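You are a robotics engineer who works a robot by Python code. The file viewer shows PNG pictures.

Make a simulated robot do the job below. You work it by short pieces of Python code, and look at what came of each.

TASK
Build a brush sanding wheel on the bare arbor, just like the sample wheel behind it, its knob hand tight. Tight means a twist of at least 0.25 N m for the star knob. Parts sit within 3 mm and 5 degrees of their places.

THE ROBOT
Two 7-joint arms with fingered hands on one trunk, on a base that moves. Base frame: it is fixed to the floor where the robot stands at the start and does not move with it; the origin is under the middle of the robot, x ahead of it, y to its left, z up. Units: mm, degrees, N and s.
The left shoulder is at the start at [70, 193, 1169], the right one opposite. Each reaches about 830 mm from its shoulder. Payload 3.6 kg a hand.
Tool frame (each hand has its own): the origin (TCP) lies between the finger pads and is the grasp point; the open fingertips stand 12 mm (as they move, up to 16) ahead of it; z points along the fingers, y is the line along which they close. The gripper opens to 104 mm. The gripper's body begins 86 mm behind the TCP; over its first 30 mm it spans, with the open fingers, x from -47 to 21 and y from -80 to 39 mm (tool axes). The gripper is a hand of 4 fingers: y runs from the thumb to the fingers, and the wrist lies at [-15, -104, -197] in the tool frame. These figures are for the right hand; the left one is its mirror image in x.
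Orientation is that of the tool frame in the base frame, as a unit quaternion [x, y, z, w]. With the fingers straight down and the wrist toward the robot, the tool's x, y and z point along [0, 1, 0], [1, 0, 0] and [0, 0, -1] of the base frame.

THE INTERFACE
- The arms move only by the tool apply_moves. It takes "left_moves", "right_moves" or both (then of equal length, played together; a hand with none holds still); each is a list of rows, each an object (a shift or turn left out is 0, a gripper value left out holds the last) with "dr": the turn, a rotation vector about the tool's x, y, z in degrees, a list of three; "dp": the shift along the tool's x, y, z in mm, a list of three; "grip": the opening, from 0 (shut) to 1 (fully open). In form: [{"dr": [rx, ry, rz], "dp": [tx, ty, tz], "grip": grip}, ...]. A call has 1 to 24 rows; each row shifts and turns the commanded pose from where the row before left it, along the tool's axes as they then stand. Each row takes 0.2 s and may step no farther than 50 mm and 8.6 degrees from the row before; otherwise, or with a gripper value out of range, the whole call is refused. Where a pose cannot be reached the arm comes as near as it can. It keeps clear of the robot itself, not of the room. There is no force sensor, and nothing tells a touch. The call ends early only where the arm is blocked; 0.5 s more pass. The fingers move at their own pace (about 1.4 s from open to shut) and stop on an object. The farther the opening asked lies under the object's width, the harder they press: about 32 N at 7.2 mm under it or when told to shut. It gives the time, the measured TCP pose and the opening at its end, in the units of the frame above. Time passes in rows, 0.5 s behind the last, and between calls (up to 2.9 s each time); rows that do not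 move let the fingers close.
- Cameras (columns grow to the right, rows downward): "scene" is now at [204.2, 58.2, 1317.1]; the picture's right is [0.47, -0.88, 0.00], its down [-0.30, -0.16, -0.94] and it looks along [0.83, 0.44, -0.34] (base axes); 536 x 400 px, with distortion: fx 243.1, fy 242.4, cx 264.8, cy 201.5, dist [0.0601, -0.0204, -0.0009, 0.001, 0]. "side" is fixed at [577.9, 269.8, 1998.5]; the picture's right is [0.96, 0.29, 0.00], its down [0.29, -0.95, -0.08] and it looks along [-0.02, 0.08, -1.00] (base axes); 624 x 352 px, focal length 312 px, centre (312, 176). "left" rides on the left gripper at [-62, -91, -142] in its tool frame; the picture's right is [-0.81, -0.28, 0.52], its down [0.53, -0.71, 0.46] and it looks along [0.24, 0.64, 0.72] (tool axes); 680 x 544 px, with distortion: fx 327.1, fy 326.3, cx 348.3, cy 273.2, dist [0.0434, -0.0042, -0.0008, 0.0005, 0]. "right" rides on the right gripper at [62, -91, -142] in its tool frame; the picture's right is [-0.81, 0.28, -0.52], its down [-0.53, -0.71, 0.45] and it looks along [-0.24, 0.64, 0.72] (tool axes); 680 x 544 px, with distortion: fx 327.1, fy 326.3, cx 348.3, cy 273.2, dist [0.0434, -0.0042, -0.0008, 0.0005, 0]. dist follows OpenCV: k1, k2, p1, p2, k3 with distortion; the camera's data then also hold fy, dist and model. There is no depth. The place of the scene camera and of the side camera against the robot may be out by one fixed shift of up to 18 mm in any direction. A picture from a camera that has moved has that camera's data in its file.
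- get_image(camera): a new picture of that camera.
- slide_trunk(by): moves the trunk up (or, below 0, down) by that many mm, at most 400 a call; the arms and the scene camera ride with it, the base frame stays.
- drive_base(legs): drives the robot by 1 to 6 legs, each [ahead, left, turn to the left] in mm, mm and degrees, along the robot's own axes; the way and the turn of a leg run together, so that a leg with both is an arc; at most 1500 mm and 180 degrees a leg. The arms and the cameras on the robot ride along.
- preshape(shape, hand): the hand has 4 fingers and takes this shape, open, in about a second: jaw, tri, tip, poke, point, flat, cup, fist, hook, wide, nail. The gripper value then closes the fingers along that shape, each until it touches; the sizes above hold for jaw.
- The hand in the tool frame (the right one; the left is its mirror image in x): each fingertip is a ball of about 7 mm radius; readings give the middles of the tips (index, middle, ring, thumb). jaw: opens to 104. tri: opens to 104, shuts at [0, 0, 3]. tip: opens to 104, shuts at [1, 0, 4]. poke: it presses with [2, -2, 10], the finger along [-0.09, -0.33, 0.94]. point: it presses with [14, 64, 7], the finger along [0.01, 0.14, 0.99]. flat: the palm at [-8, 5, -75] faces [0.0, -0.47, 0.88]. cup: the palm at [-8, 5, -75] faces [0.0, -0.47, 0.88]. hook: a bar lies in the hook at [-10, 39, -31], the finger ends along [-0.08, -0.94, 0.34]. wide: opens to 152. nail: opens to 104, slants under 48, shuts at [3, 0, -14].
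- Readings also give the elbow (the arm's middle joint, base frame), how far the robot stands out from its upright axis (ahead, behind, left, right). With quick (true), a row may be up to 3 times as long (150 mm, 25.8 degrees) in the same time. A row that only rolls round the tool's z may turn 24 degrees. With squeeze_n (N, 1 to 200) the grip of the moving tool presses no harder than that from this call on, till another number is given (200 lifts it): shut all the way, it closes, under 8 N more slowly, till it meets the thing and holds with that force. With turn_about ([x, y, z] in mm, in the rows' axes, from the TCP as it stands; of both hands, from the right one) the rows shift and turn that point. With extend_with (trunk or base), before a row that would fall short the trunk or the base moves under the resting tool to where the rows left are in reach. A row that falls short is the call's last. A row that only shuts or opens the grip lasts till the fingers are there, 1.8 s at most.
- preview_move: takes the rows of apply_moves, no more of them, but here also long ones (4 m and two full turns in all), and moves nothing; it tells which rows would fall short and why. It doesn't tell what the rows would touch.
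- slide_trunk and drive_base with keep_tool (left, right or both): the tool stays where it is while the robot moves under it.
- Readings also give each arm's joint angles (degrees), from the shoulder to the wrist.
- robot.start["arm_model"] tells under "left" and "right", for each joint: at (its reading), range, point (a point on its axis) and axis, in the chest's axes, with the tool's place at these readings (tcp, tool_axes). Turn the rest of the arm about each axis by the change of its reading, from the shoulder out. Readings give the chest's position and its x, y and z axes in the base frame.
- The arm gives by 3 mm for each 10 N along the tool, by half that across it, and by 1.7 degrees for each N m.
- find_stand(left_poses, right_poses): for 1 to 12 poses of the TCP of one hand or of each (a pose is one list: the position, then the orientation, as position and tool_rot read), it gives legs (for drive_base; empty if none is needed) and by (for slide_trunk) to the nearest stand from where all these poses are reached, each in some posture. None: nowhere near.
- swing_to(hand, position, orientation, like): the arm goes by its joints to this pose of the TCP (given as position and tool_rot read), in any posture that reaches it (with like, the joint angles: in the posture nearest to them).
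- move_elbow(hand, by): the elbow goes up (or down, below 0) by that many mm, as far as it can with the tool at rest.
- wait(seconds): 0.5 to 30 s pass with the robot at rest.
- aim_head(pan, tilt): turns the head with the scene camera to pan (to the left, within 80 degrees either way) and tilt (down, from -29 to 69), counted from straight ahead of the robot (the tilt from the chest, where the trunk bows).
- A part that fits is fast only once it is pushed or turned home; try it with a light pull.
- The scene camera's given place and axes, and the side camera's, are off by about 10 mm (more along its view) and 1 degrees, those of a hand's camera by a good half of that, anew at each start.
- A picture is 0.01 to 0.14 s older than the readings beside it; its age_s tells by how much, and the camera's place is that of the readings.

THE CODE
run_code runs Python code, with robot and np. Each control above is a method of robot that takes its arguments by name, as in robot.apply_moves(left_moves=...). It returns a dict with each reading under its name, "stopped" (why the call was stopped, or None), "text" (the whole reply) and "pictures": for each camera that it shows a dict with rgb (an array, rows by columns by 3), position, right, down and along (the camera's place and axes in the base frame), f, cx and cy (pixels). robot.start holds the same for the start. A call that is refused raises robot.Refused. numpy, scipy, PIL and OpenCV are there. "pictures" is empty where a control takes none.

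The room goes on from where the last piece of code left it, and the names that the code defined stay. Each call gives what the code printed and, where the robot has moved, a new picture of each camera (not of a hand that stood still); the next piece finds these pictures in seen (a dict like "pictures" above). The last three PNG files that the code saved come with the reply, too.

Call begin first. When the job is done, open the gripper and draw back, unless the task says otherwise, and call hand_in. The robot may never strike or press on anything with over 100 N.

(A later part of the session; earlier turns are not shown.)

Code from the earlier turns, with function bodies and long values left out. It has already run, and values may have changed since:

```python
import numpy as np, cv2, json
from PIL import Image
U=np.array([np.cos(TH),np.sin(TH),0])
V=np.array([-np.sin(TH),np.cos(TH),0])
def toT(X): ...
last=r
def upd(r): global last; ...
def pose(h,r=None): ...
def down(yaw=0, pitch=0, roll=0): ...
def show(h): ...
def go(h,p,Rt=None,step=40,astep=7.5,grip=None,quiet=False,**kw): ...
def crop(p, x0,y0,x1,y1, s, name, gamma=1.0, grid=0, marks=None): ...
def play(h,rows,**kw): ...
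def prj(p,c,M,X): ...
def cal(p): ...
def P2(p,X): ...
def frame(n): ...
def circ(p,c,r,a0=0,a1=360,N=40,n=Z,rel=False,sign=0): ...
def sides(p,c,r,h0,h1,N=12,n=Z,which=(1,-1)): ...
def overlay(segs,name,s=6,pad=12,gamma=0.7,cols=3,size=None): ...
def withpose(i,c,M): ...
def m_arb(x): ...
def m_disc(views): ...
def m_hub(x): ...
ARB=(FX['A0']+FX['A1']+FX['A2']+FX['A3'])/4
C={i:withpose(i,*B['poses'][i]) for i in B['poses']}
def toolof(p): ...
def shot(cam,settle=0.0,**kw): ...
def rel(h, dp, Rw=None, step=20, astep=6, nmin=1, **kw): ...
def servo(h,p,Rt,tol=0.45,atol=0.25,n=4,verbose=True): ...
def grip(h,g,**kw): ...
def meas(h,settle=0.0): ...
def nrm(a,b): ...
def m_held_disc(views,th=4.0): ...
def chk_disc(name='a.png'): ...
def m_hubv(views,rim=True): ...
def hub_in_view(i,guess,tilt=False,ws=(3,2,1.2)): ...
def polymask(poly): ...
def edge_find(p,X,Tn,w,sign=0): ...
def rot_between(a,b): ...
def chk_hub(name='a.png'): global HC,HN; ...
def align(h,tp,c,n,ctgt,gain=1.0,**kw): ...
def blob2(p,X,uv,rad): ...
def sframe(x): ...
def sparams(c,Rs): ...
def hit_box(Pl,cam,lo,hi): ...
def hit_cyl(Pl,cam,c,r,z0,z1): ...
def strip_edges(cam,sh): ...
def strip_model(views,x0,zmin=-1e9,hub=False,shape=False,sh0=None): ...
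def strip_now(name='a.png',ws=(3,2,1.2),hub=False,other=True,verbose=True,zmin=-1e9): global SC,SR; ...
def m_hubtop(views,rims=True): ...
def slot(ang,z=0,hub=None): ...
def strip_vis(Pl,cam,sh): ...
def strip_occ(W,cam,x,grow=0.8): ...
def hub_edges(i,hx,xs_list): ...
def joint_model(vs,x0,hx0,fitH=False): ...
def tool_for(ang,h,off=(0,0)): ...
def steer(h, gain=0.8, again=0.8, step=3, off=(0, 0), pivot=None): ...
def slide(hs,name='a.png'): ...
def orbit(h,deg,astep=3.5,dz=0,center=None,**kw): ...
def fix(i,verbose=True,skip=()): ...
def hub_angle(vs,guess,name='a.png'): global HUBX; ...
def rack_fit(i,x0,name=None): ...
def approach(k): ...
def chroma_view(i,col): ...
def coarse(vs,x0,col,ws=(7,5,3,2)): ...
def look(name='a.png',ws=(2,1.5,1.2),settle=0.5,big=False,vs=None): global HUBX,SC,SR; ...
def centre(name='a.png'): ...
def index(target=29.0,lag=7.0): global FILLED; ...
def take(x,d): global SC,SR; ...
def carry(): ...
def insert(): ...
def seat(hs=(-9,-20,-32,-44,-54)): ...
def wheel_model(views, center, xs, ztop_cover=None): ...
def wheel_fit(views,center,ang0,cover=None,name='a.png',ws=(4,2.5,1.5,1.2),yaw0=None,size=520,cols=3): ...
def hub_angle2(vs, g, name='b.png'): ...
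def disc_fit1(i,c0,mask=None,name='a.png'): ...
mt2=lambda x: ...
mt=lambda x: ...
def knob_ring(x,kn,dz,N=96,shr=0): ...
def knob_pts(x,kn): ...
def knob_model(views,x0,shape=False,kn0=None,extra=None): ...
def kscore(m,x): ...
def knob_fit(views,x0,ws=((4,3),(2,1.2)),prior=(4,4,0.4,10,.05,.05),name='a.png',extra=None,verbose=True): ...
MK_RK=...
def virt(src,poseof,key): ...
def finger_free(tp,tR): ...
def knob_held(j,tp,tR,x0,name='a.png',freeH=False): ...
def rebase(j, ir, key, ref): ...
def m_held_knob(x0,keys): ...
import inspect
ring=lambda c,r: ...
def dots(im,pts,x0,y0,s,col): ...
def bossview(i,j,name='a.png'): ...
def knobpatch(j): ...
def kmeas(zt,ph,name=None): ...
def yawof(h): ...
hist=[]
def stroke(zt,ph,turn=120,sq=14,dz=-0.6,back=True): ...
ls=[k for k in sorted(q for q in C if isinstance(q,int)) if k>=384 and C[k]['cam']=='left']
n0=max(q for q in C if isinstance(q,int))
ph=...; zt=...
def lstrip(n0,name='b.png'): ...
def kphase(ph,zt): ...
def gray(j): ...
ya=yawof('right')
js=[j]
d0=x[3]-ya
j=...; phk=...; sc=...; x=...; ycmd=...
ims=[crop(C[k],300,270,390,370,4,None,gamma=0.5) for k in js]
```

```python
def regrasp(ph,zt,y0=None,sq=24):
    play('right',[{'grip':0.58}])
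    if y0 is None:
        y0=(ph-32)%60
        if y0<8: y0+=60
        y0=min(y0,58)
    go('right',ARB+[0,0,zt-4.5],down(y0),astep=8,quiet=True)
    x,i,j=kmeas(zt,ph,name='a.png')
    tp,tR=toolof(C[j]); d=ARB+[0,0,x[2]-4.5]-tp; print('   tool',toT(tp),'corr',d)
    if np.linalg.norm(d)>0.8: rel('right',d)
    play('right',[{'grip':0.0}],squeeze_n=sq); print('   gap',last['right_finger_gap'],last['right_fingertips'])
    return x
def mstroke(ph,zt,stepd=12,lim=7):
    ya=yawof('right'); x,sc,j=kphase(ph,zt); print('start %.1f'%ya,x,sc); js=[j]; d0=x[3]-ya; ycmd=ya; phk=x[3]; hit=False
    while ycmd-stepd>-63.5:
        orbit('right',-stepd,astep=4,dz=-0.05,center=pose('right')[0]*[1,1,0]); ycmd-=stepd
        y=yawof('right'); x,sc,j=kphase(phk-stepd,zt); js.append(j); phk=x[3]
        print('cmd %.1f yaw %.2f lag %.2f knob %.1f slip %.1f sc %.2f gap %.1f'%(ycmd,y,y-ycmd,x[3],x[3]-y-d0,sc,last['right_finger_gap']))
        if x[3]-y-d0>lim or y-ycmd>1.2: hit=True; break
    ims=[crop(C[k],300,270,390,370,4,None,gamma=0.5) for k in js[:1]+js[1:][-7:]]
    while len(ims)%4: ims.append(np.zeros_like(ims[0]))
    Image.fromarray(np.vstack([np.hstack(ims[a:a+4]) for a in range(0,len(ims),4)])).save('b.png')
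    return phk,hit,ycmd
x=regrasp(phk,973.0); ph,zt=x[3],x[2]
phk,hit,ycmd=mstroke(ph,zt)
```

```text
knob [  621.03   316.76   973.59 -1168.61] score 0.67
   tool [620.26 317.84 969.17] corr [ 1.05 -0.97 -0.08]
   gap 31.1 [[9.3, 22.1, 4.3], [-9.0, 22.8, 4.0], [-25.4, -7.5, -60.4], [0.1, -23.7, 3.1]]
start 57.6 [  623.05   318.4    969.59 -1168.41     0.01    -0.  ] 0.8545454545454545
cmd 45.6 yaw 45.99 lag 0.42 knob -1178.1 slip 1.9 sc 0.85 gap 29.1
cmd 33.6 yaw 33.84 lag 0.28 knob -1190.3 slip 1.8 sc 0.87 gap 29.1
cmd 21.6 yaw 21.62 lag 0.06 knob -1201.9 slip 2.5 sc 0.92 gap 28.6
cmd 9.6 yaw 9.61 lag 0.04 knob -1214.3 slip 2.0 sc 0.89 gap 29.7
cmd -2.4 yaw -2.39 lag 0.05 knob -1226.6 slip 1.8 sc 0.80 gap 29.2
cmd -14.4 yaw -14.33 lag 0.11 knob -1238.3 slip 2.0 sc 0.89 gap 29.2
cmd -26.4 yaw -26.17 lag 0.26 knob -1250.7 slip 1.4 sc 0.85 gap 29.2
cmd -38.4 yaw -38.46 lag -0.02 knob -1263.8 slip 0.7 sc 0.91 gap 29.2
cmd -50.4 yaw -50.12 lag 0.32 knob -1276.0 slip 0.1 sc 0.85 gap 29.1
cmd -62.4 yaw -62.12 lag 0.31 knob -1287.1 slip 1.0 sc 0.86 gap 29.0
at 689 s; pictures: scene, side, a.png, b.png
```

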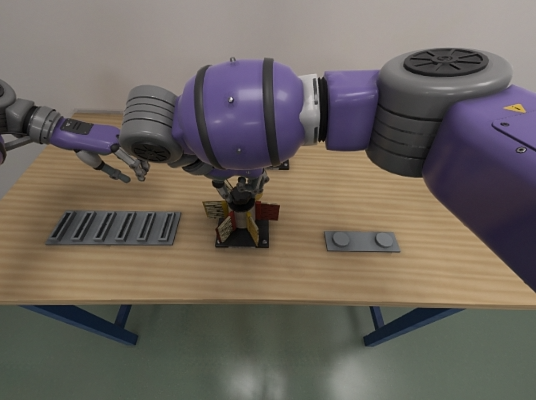

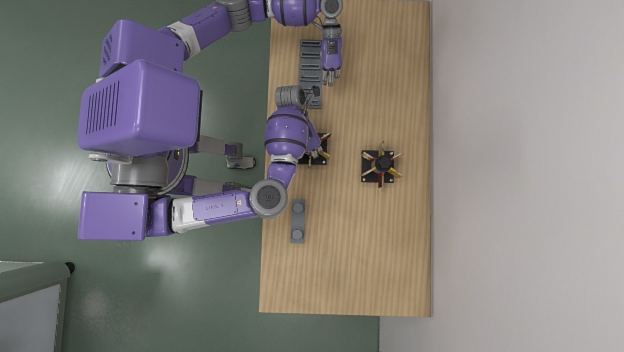

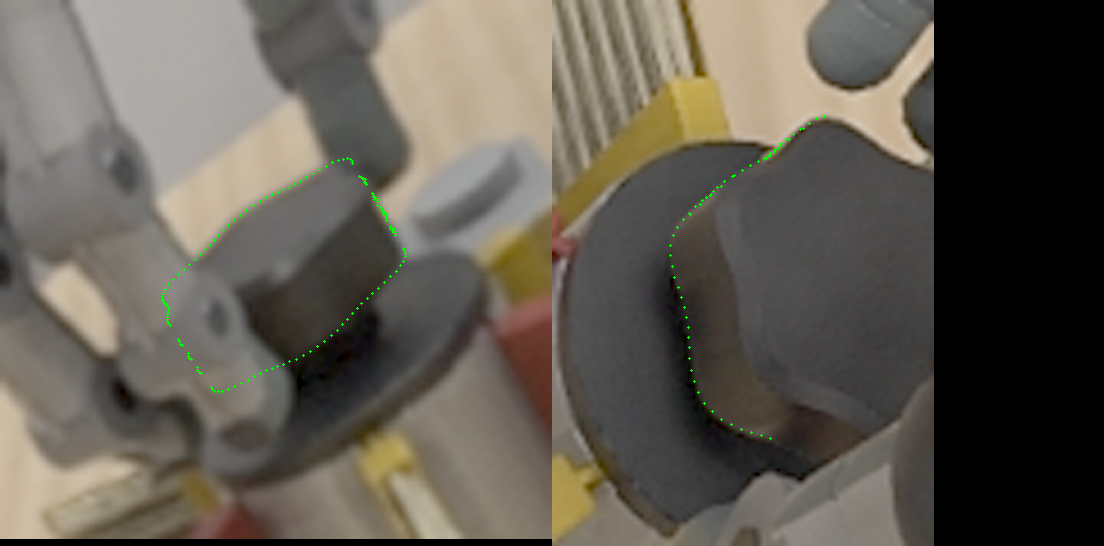

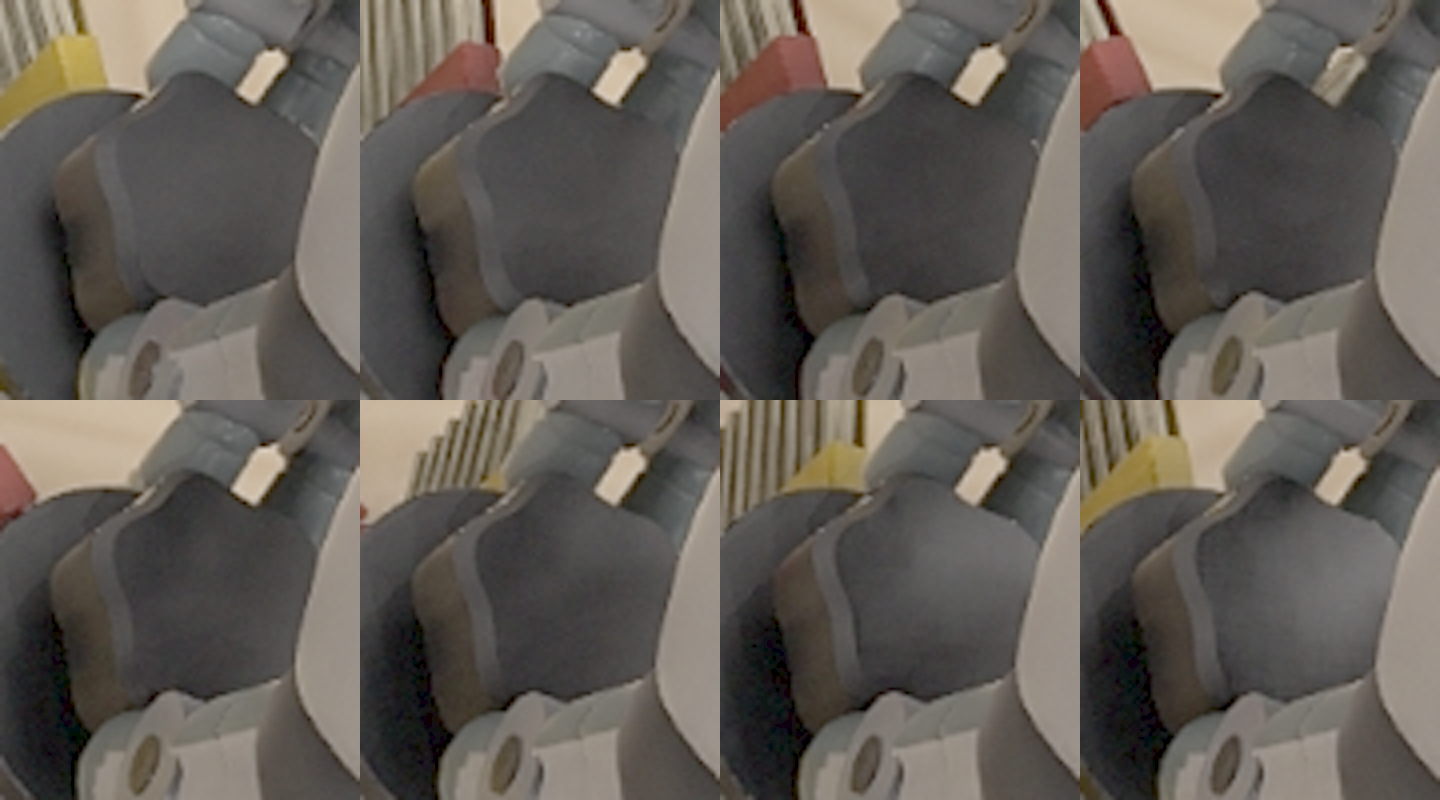

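```python
x=regrasp(phk,972.8); ph,zt=x[3],x[2]
phk,hit,ycmd=mstroke(ph,zt)
lstrip(max(q for q in C if isinstance(q,int))-40,'c.png')
```

```text
knob [  621.01   316.71   972.75 -1288.  ] score 0.66
   tool [622.25 318.91 967.44] corr [-0.59 -2.53  0.81]
   gap 33.8 [[8.8, 22.4, 4.2], [-8.6, 23.9, 2.9], [-25.1, -7.5, -58.1], [1.4, -24.5, 3.5]]
start 58.1 [  622.84   318.44   969.5  -1286.95     0.01    -0.  ] 0.8571428571428571
cmd 46.1 yaw 46.32 lag 0.17 knob -1296.0 slip 2.8 sc 0.79 gap 29.6
cmd 34.1 yaw 34.35 lag 0.20 knob -1308.7 slip 2.1 sc 0.87 gap 29.5
cmd 22.1 yaw 22.13 lag -0.01 knob -1321.6 slip 1.4 sc 0.84 gap 29.5
cmd 10.1 yaw 10.43 lag 0.29 knob -1333.2 slip 1.5 sc 0.85 gap 29.4
cmd -1.9 yaw -1.65 lag 0.20 knob -1346.5 slip 0.2 sc 0.80 gap 29.4
cmd -13.9 yaw -13.52 lag 0.33 knob -1357.9 slip 0.7 sc 0.88 gap 29.4
cmd -25.9 yaw -25.76 lag 0.09 knob -1368.8 slip 2.0 sc 0.80 gap 29.3
cmd -37.9 yaw -37.73 lag 0.12 knob -1380.9 slip 1.9 sc 0.81 gap 29.1
cmd -49.9 yaw -49.76 lag 0.09 knob -1390.1 slip 4.8 sc 0.90 gap 28.9
cmd -61.9 yaw -61.61 lag 0.24 knob -1399.6 slip 7.1 sc 0.84 gap 28.2
at 706 s; pictures: scene, side, a.png, b.png, c.png
```

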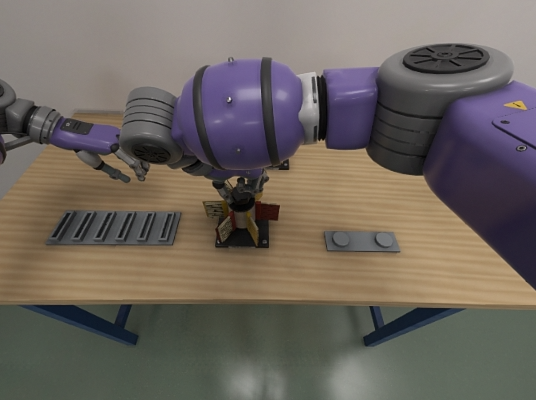

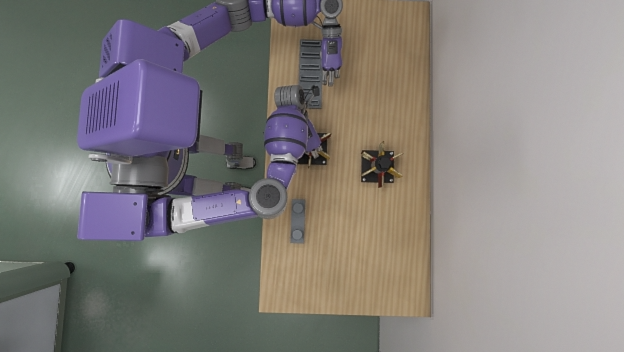

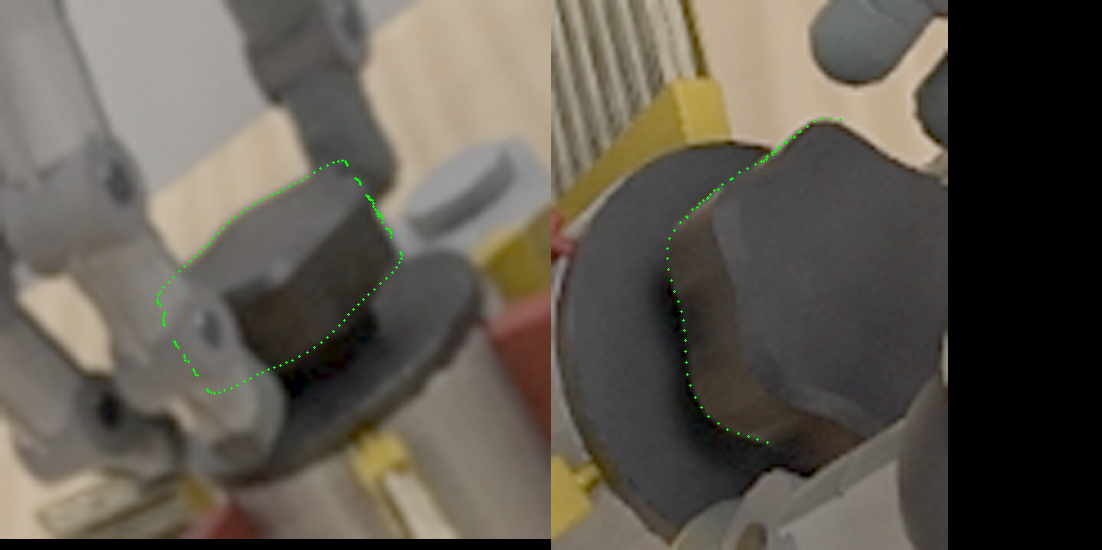

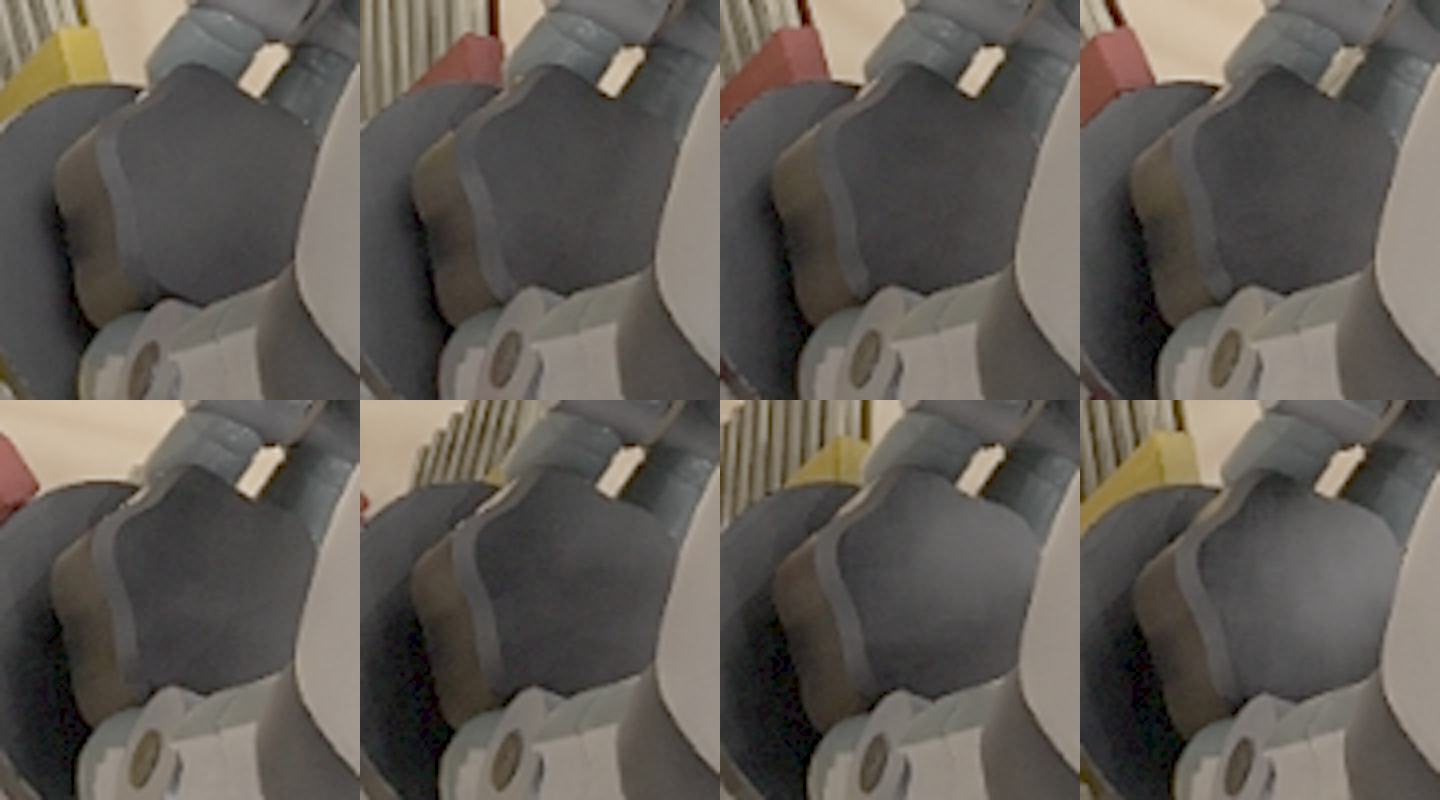

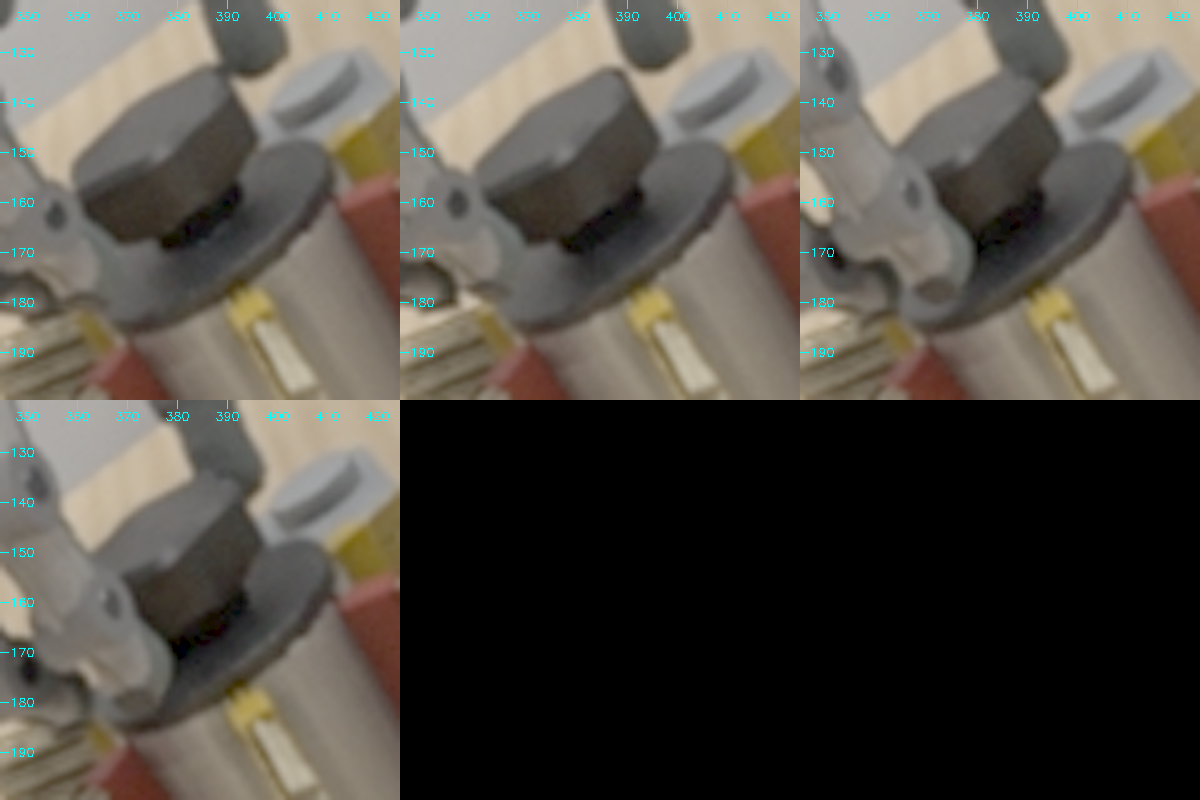

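```python
x=regrasp(phk,972.4,sq=32); ph,zt=x[3],x[2]
def camyaw(j):
    y=toolof(C[j])[1].apply([0,1,0]); return np.degrees(np.arctan2(y@V,y@U))
def tstroke(ph,zt,stepd=6,n=6,lim=14):
    global js
    ya=yawof('right'); x,sc,j=kphase(ph,zt); ca=camyaw(j); print('start %.2f cam %.2f'%(ya,ca),x,sc); js=[j]; d0=x[3]-ya; ycmd=ya; phk=x[3]
    for k in range(n):
        if ycmd-stepd<-63.5: break
        orbit('right',-stepd,astep=3,center=pose('right')[0]*[1,1,0]); ycmd-=stepd
        y=yawof('right'); x,sc,j=kphase(phk-stepd*0.6,zt); js.append(j); phk=x[3]
        print('cmd %.1f lag %.2f camlag %.2f knob %.1f slip %.1f sc %.2f gap %.1f'%(ycmd,y-ycmd,camyaw(j)-ca+ya-ycmd,x[3],x[3]-y-d0,sc,last['right_finger_gap']),last['right_fingertips'][:2],last['right_fingertips'][3])
        if x[3]-y-d0>lim or y-ycmd>1.4: break
    ims=[crop(C[k],300,270,390,370,4,None,gamma=0.5) for k in js[:1]+js[1:][-7:]]
    while len(ims)%4: ims.append(np.zeros_like(ims[0]))
    Image.fromarray(np.vstack([np.hstack(ims[a:a+4]) for a in range(0,len(ims),4)])).save('b.png')
    return phk,ycmd
phk,ycmd=tstroke(ph,zt)
```

```text
knob [  621.02   316.75   972.46 -1401.26] score 0.77
   tool [619.99 314.98 964.76] corr [0.56 1.86 3.21]
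   gap 28.1 [[8.7, 21.7, 4.3], [-9.5, 22.8, 3.6], [-24.9, -6.7, -59.8], [0.8, -23.2, 3.1]]
start 8.53 cam 8.66 [  623.2    316.29   969.02 -1400.53     0.      -0.01] 0.7543859649122807
cmd 2.5 lag -0.01 camlag -0.02 knob -1401.1 slip 5.4 sc 0.80 gap 25.6 [[10.7, 21.1, 4.1], [-9.4, 23.8, 4.4]] [-1.8, -23.9, 3.2]
cmd -3.5 lag 0.19 camlag 0.07 knob -1403.4 slip 8.9 sc 0.87 gap 24.8 [[9.2, 19.8, 3.4], [-8.9, 23.1, 3.3]] [-2.8, -24.3, 2.6]
cmd -9.5 lag 0.33 camlag 0.21 knob -1412.1 slip 6.1 sc 0.86 gap 24.5 [[9.3, 20.6, 4.3], [-8.9, 23.9, 3.9]] [-0.5, -23.5, 3.2]
cmd -15.5 lag 0.66 camlag 0.65 knob -1418.9 slip 4.9 sc 0.90 gap 24.0 [[9.3, 20.6, 4.3], [-8.4, 21.7, 4.1]] [2.2, -23.9, 2.5]
cmd -21.5 lag 0.66 camlag 0.67 knob -1422.8 slip 7.1 sc 0.87 gap 24.0 [[8.9, 20.1, 3.8], [-8.4, 21.7, 4.1]] [1.1, -24.4, 2.8]
cmd -27.5 lag 0.73 camlag 0.70 knob -1428.3 slip 7.5 sc 0.88 gap 24.0 [[8.9, 20.1, 3.8], [-8.4, 21.7, 4.1]] [1.1, -24.4, 2.8]
at 717 s; pictures: scene, right, side, a.png, b.png
```

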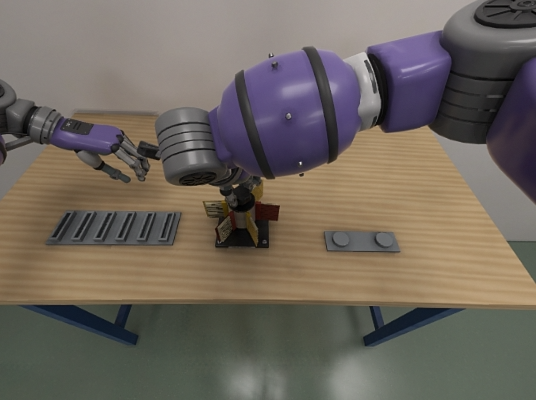

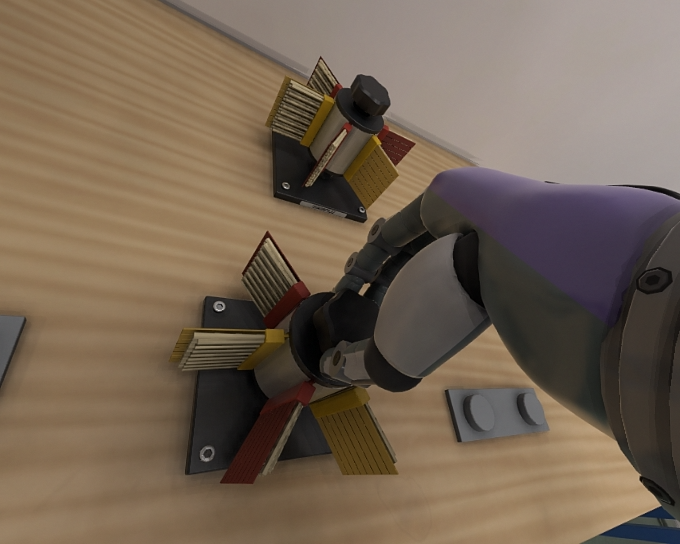

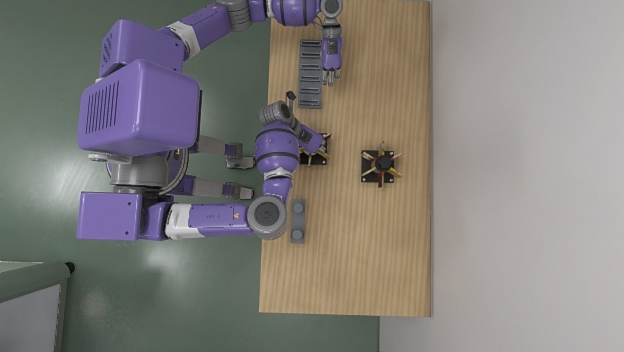

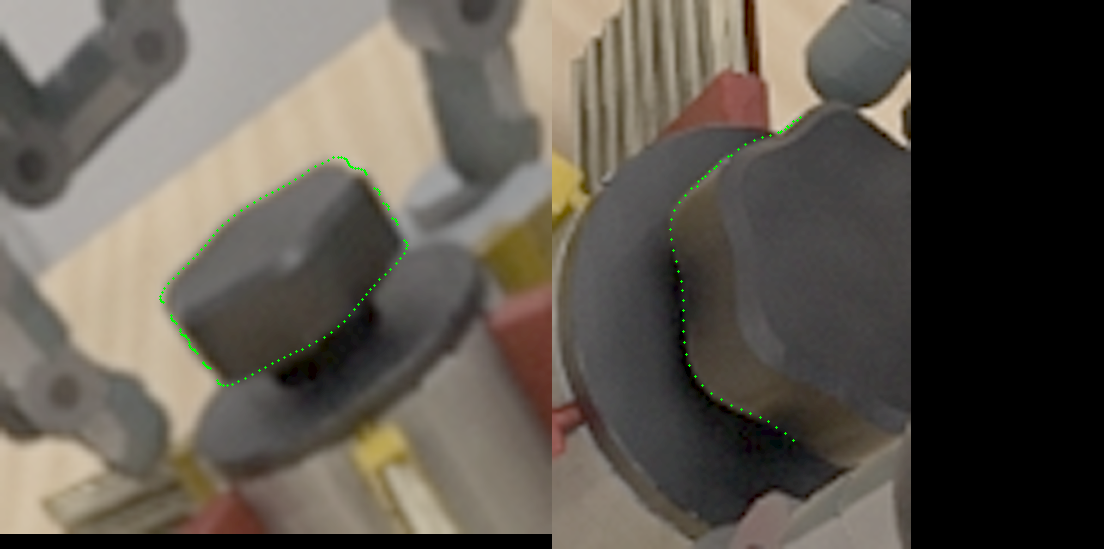

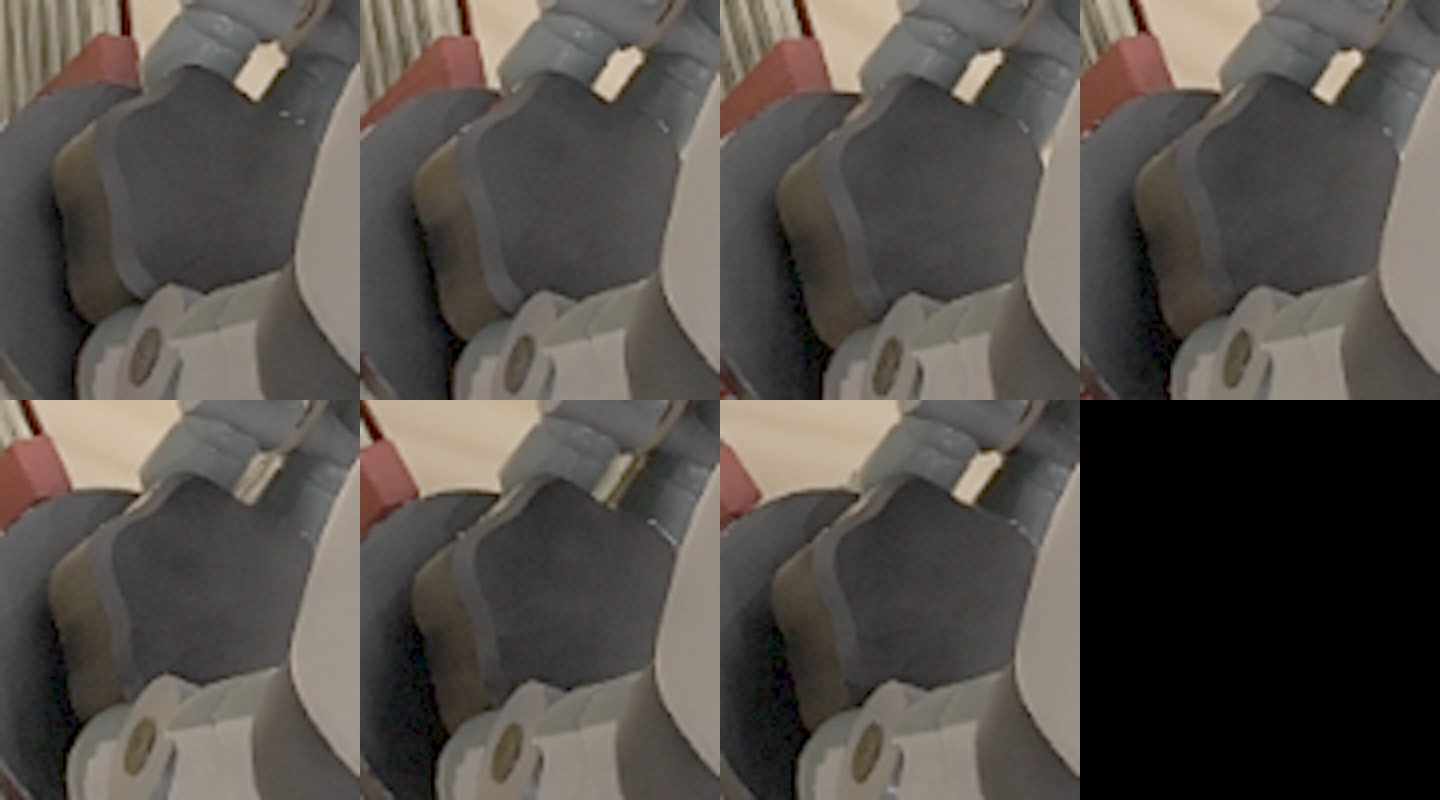

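```python
ya0=8.53; d00=-1400.53-8.53
for k in range(4):
    orbit('right',-5,astep=2.5,center=pose('right')[0]*[1,1,0]); ycmd-=5
    y=yawof('right'); x,sc,j=kphase(phk-3,zt); js.append(j); dk=x[3]-phk; phk=x[3]
    print('cmd %.1f lag %.2f camlag %.2f knob %.1f slip %.1f sc %.2f gap %.1f'%(ycmd,y-ycmd,camyaw(j)-0.13-ycmd,x[3],x[3]-y-d00,sc,last['right_finger_gap']),last['right_fingertips'][:2],last['right_fingertips'][3])
    if x[3]-y-d00>14 or y-ycmd>1.2: break
ims=[crop(C[k],300,270,390,370,4,None,gamma=0.5) for k in js[:1]+js[1:][-7:]]
while len(ims)%4: ims.append(np.zeros_like(ims[0]))
Image.fromarray(np.vstack([np.hstack(ims[a:a+4]) for a in range(0,len(ims),4)])).save('b.png')
i=shot('left'); lstrip(i-35,'c.png'); show('right')
```

```text
cmd -32.5 lag 0.66 camlag 0.63 knob -1433.1 slip 7.8 sc 0.85 gap 24.1 [[8.9, 20.1, 3.8], [-8.4, 21.7, 4.1]] [0.3, -24.3, 2.7]
cmd -37.5 lag 0.73 camlag 0.76 knob -1436.2 slip 9.6 sc 0.92 gap 24.1 [[8.9, 20.1, 3.8], [-7.8, 21.9, 4.2]] [0.3, -24.3, 2.7]
cmd -42.5 lag 0.36 camlag 0.46 knob -1440.3 slip 10.9 sc 0.93 gap 23.7 [[8.9, 20.1, 3.8], [-7.7, 23.7, 4.3]] [-1.0, -24.3, 3.1]
cmd -47.5 lag 0.58 camlag 0.60 knob -1446.1 slip 9.8 sc 0.85 gap 24.2 [[9.9, 20.4, 3.6], [-7.7, 23.7, 4.3]] [1.3, -23.6, 3.3]
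fix 451 left ['A0'] [-0.08  0.1  -0.16  0.03  0.01 -0.01] res 0.01
right T [622.17 318.41 970.  ] yaw -46.9 z [0.002, 0.0, -1.0] gap 24.2 q [105.8, -1.5, -103.3, 91.1, -117.0, 105.6, -40.5] t 720.3
at 720 s; pictures: scene, right, side, b.png, c.png
```

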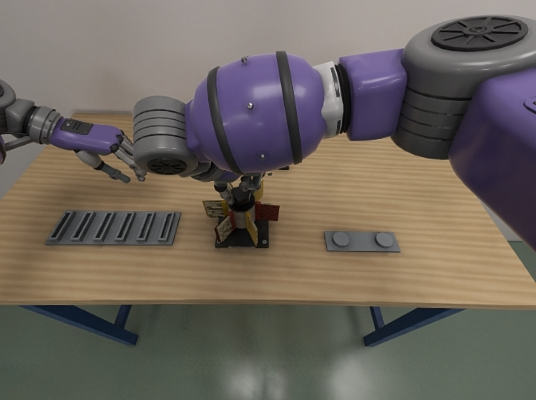

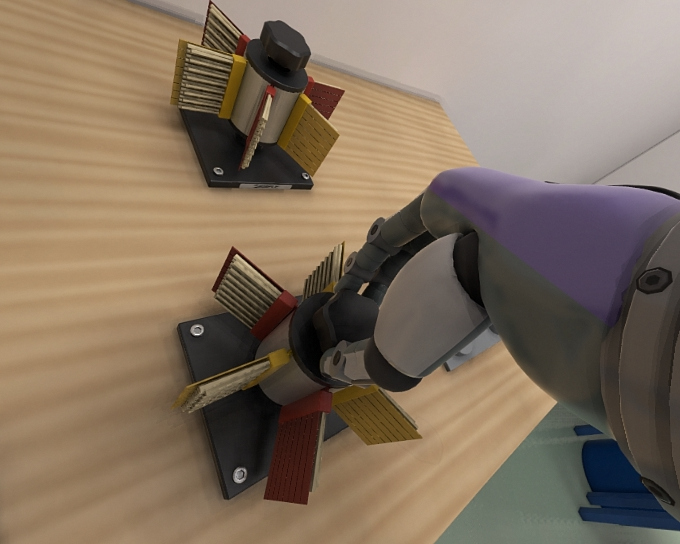

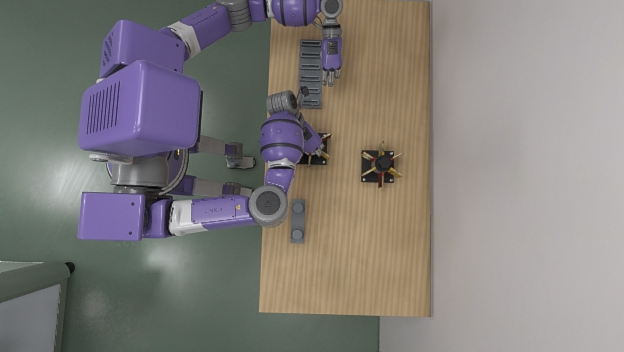

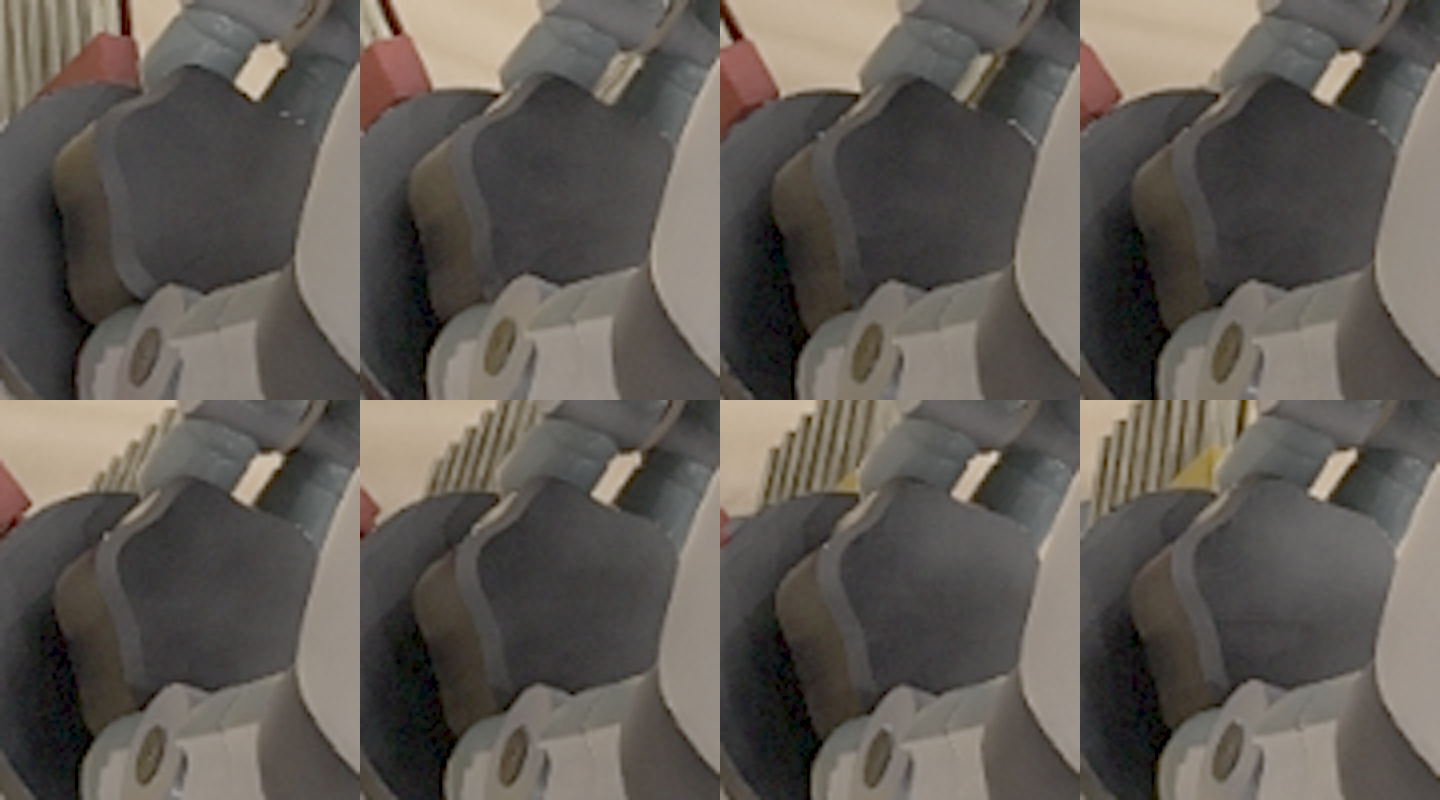

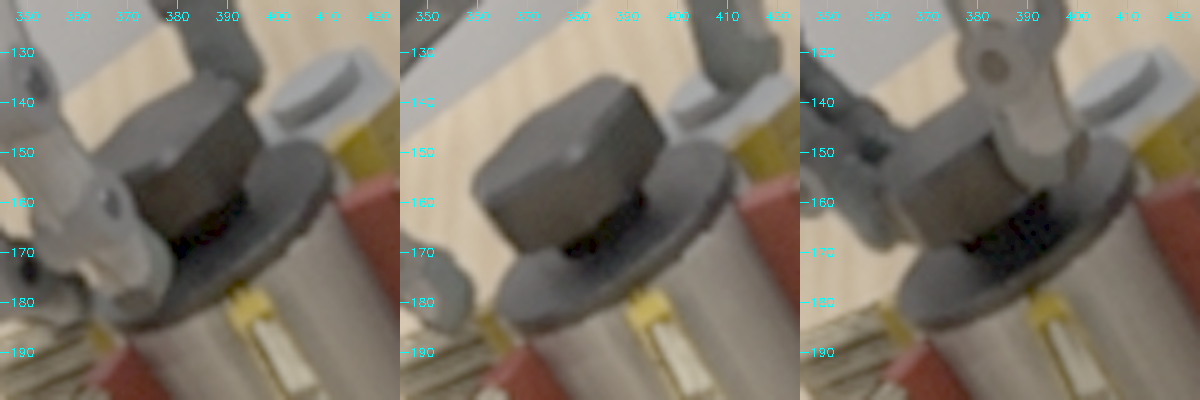

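```python
ja=shot('right'); pa,Ra=toolof(C[ja]); ya_=yawof('right')
play('right',[{'grip':0.58}]); upd(robot.wait(seconds=0.5))
jb=shot('right'); pb,Rb=toolof(C[jb]); yb_=yawof('right')
print('reading yaw',ya_,yb_,'cam',camyaw(ja),camyaw(jb),'rotvec',np.degrees((Rb*Ra.inv()).as_rotvec()),'dp tool',Ra.inv().apply(pb-pa))
x,i,j=kmeas(972.3,phk,name='a.png')
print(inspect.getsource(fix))
```

```text
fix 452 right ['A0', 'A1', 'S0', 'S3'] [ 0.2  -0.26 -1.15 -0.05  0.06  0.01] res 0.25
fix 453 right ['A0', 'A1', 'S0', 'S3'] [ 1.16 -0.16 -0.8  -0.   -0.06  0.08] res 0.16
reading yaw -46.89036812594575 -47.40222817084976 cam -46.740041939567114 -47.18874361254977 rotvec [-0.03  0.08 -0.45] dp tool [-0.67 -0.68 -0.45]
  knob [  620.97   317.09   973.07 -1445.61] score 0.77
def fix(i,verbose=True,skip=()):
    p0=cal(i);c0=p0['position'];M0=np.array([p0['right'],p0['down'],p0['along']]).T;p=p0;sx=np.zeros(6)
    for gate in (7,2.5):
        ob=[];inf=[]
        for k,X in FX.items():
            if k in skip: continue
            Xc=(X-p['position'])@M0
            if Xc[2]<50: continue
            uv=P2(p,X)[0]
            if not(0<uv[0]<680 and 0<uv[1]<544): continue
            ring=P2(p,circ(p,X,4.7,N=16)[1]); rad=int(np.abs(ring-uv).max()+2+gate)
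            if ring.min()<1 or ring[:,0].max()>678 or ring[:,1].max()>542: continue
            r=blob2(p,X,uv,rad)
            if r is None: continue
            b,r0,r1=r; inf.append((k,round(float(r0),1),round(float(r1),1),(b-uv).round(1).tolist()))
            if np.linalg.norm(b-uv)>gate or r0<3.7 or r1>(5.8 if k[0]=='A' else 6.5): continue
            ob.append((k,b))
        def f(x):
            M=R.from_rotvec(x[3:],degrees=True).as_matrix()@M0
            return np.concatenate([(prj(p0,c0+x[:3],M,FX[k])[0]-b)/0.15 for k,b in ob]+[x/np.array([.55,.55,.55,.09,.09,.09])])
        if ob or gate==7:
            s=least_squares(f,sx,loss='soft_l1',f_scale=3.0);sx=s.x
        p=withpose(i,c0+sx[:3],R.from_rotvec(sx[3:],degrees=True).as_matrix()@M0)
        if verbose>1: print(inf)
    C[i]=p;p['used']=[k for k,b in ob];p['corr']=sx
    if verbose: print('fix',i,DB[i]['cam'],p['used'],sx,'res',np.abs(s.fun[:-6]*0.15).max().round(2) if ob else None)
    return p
at 723 s; pictures: scene, right, side, a.png
```

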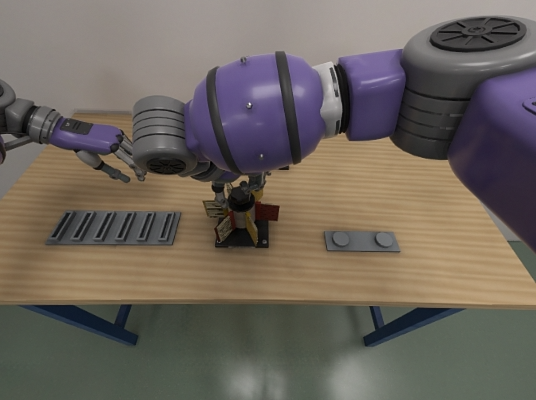

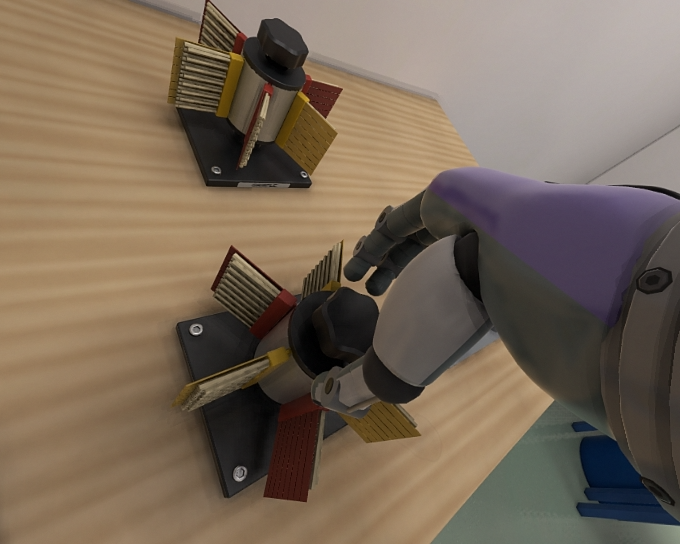

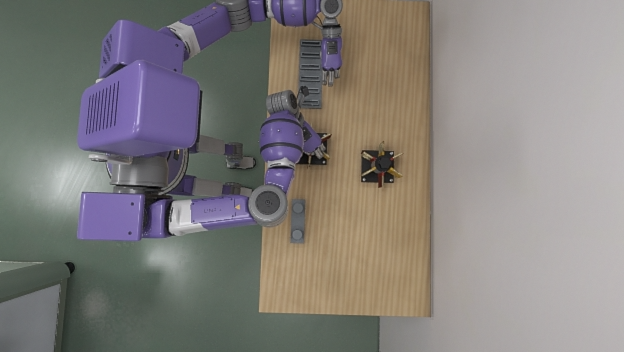

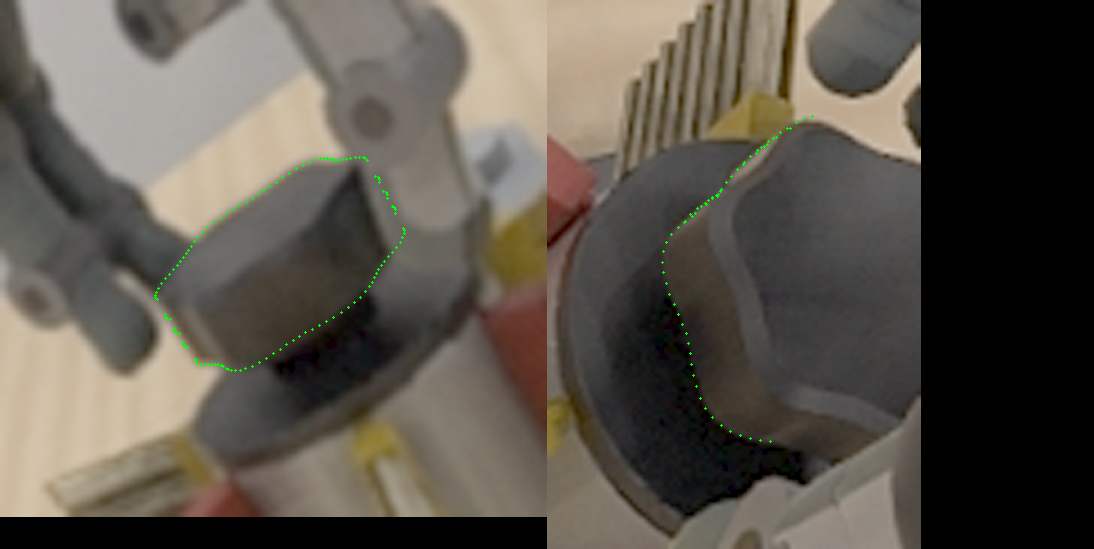

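```python
ph=x[3]; y0=(ph-32+5)%60; print(y0)
x=regrasp(ph,972.4,y0=y0 if y0>15 else min(y0+60,58),sq=32); ph,zt=x[3],972.3
phk,ycmd=tstroke(ph,zt,stepd=6,n=7,lim=18)
```

```text
27.392162045216537
  knob [  621.22   316.4    972.64 -1446.07] score 0.68
   tool [621.09 315.56 969.23] corr [-0.35  1.01 -1.09]
   gap 27.7 [[9.0, 22.3, 4.3], [-7.7, 21.0, 3.9], [-25.1, -7.4, -59.9], [-1.4, -24.0, 2.5]]
start 27.42 cam 27.37 [  622.38   315.94   970.96 -1445.84    -0.       0.01] 0.7592592592592593
cmd 21.4 lag 0.05 camlag 0.07 knob -1446.4 slip 5.4 sc 0.84 gap 25.5 [[10.2, 21.1, 4.1], [-7.5, 22.3, 4.0]] [-3.6, -24.9, 2.4]
cmd 15.4 lag 0.62 camlag 0.63 knob -1447.7 slip 9.5 sc 0.89 gap 25.1 [[10.2, 21.1, 4.1], [-8.0, 22.9, 3.8]] [-5.2, -23.8, 1.5]
cmd 9.4 lag 1.02 camlag 1.13 knob -1450.3 slip 12.6 sc 0.91 gap 25.8 [[9.9, 19.9, 3.8], [-8.0, 22.9, 3.8]] [2.3, -24.6, 2.2]
cmd 3.4 lag 1.08 camlag 1.02 knob -1455.7 slip 13.0 sc 0.88 gap 25.4 [[8.7, 19.5, 3.5], [-8.0, 22.9, 3.8]] [2.3, -24.6, 2.2]
cmd -2.6 lag 1.09 camlag 1.32 knob -1460.2 slip 14.5 sc 0.86 gap 25.0 [[8.7, 19.5, 3.5], [-8.0, 22.9, 3.8]] [0.2, -23.8, 3.0]
cmd -8.6 lag 0.99 camlag 1.07 knob -1463.6 slip 17.2 sc 0.83 gap 25.0 [[9.2, 18.9, 3.7], [-7.2, 23.3, 4.1]] [-1.9, -24.0, 2.6]
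cmd -14.6 lag 0.98 camlag 1.33 knob -1469.1 slip 17.8 sc 0.86 gap 24.9 [[10.2, 18.7, 4.4], [-5.8, 23.4, 4.5]] [0.5, -24.3, 2.6]
at 733 s; pictures: scene, right, side, a.png, b.png
```

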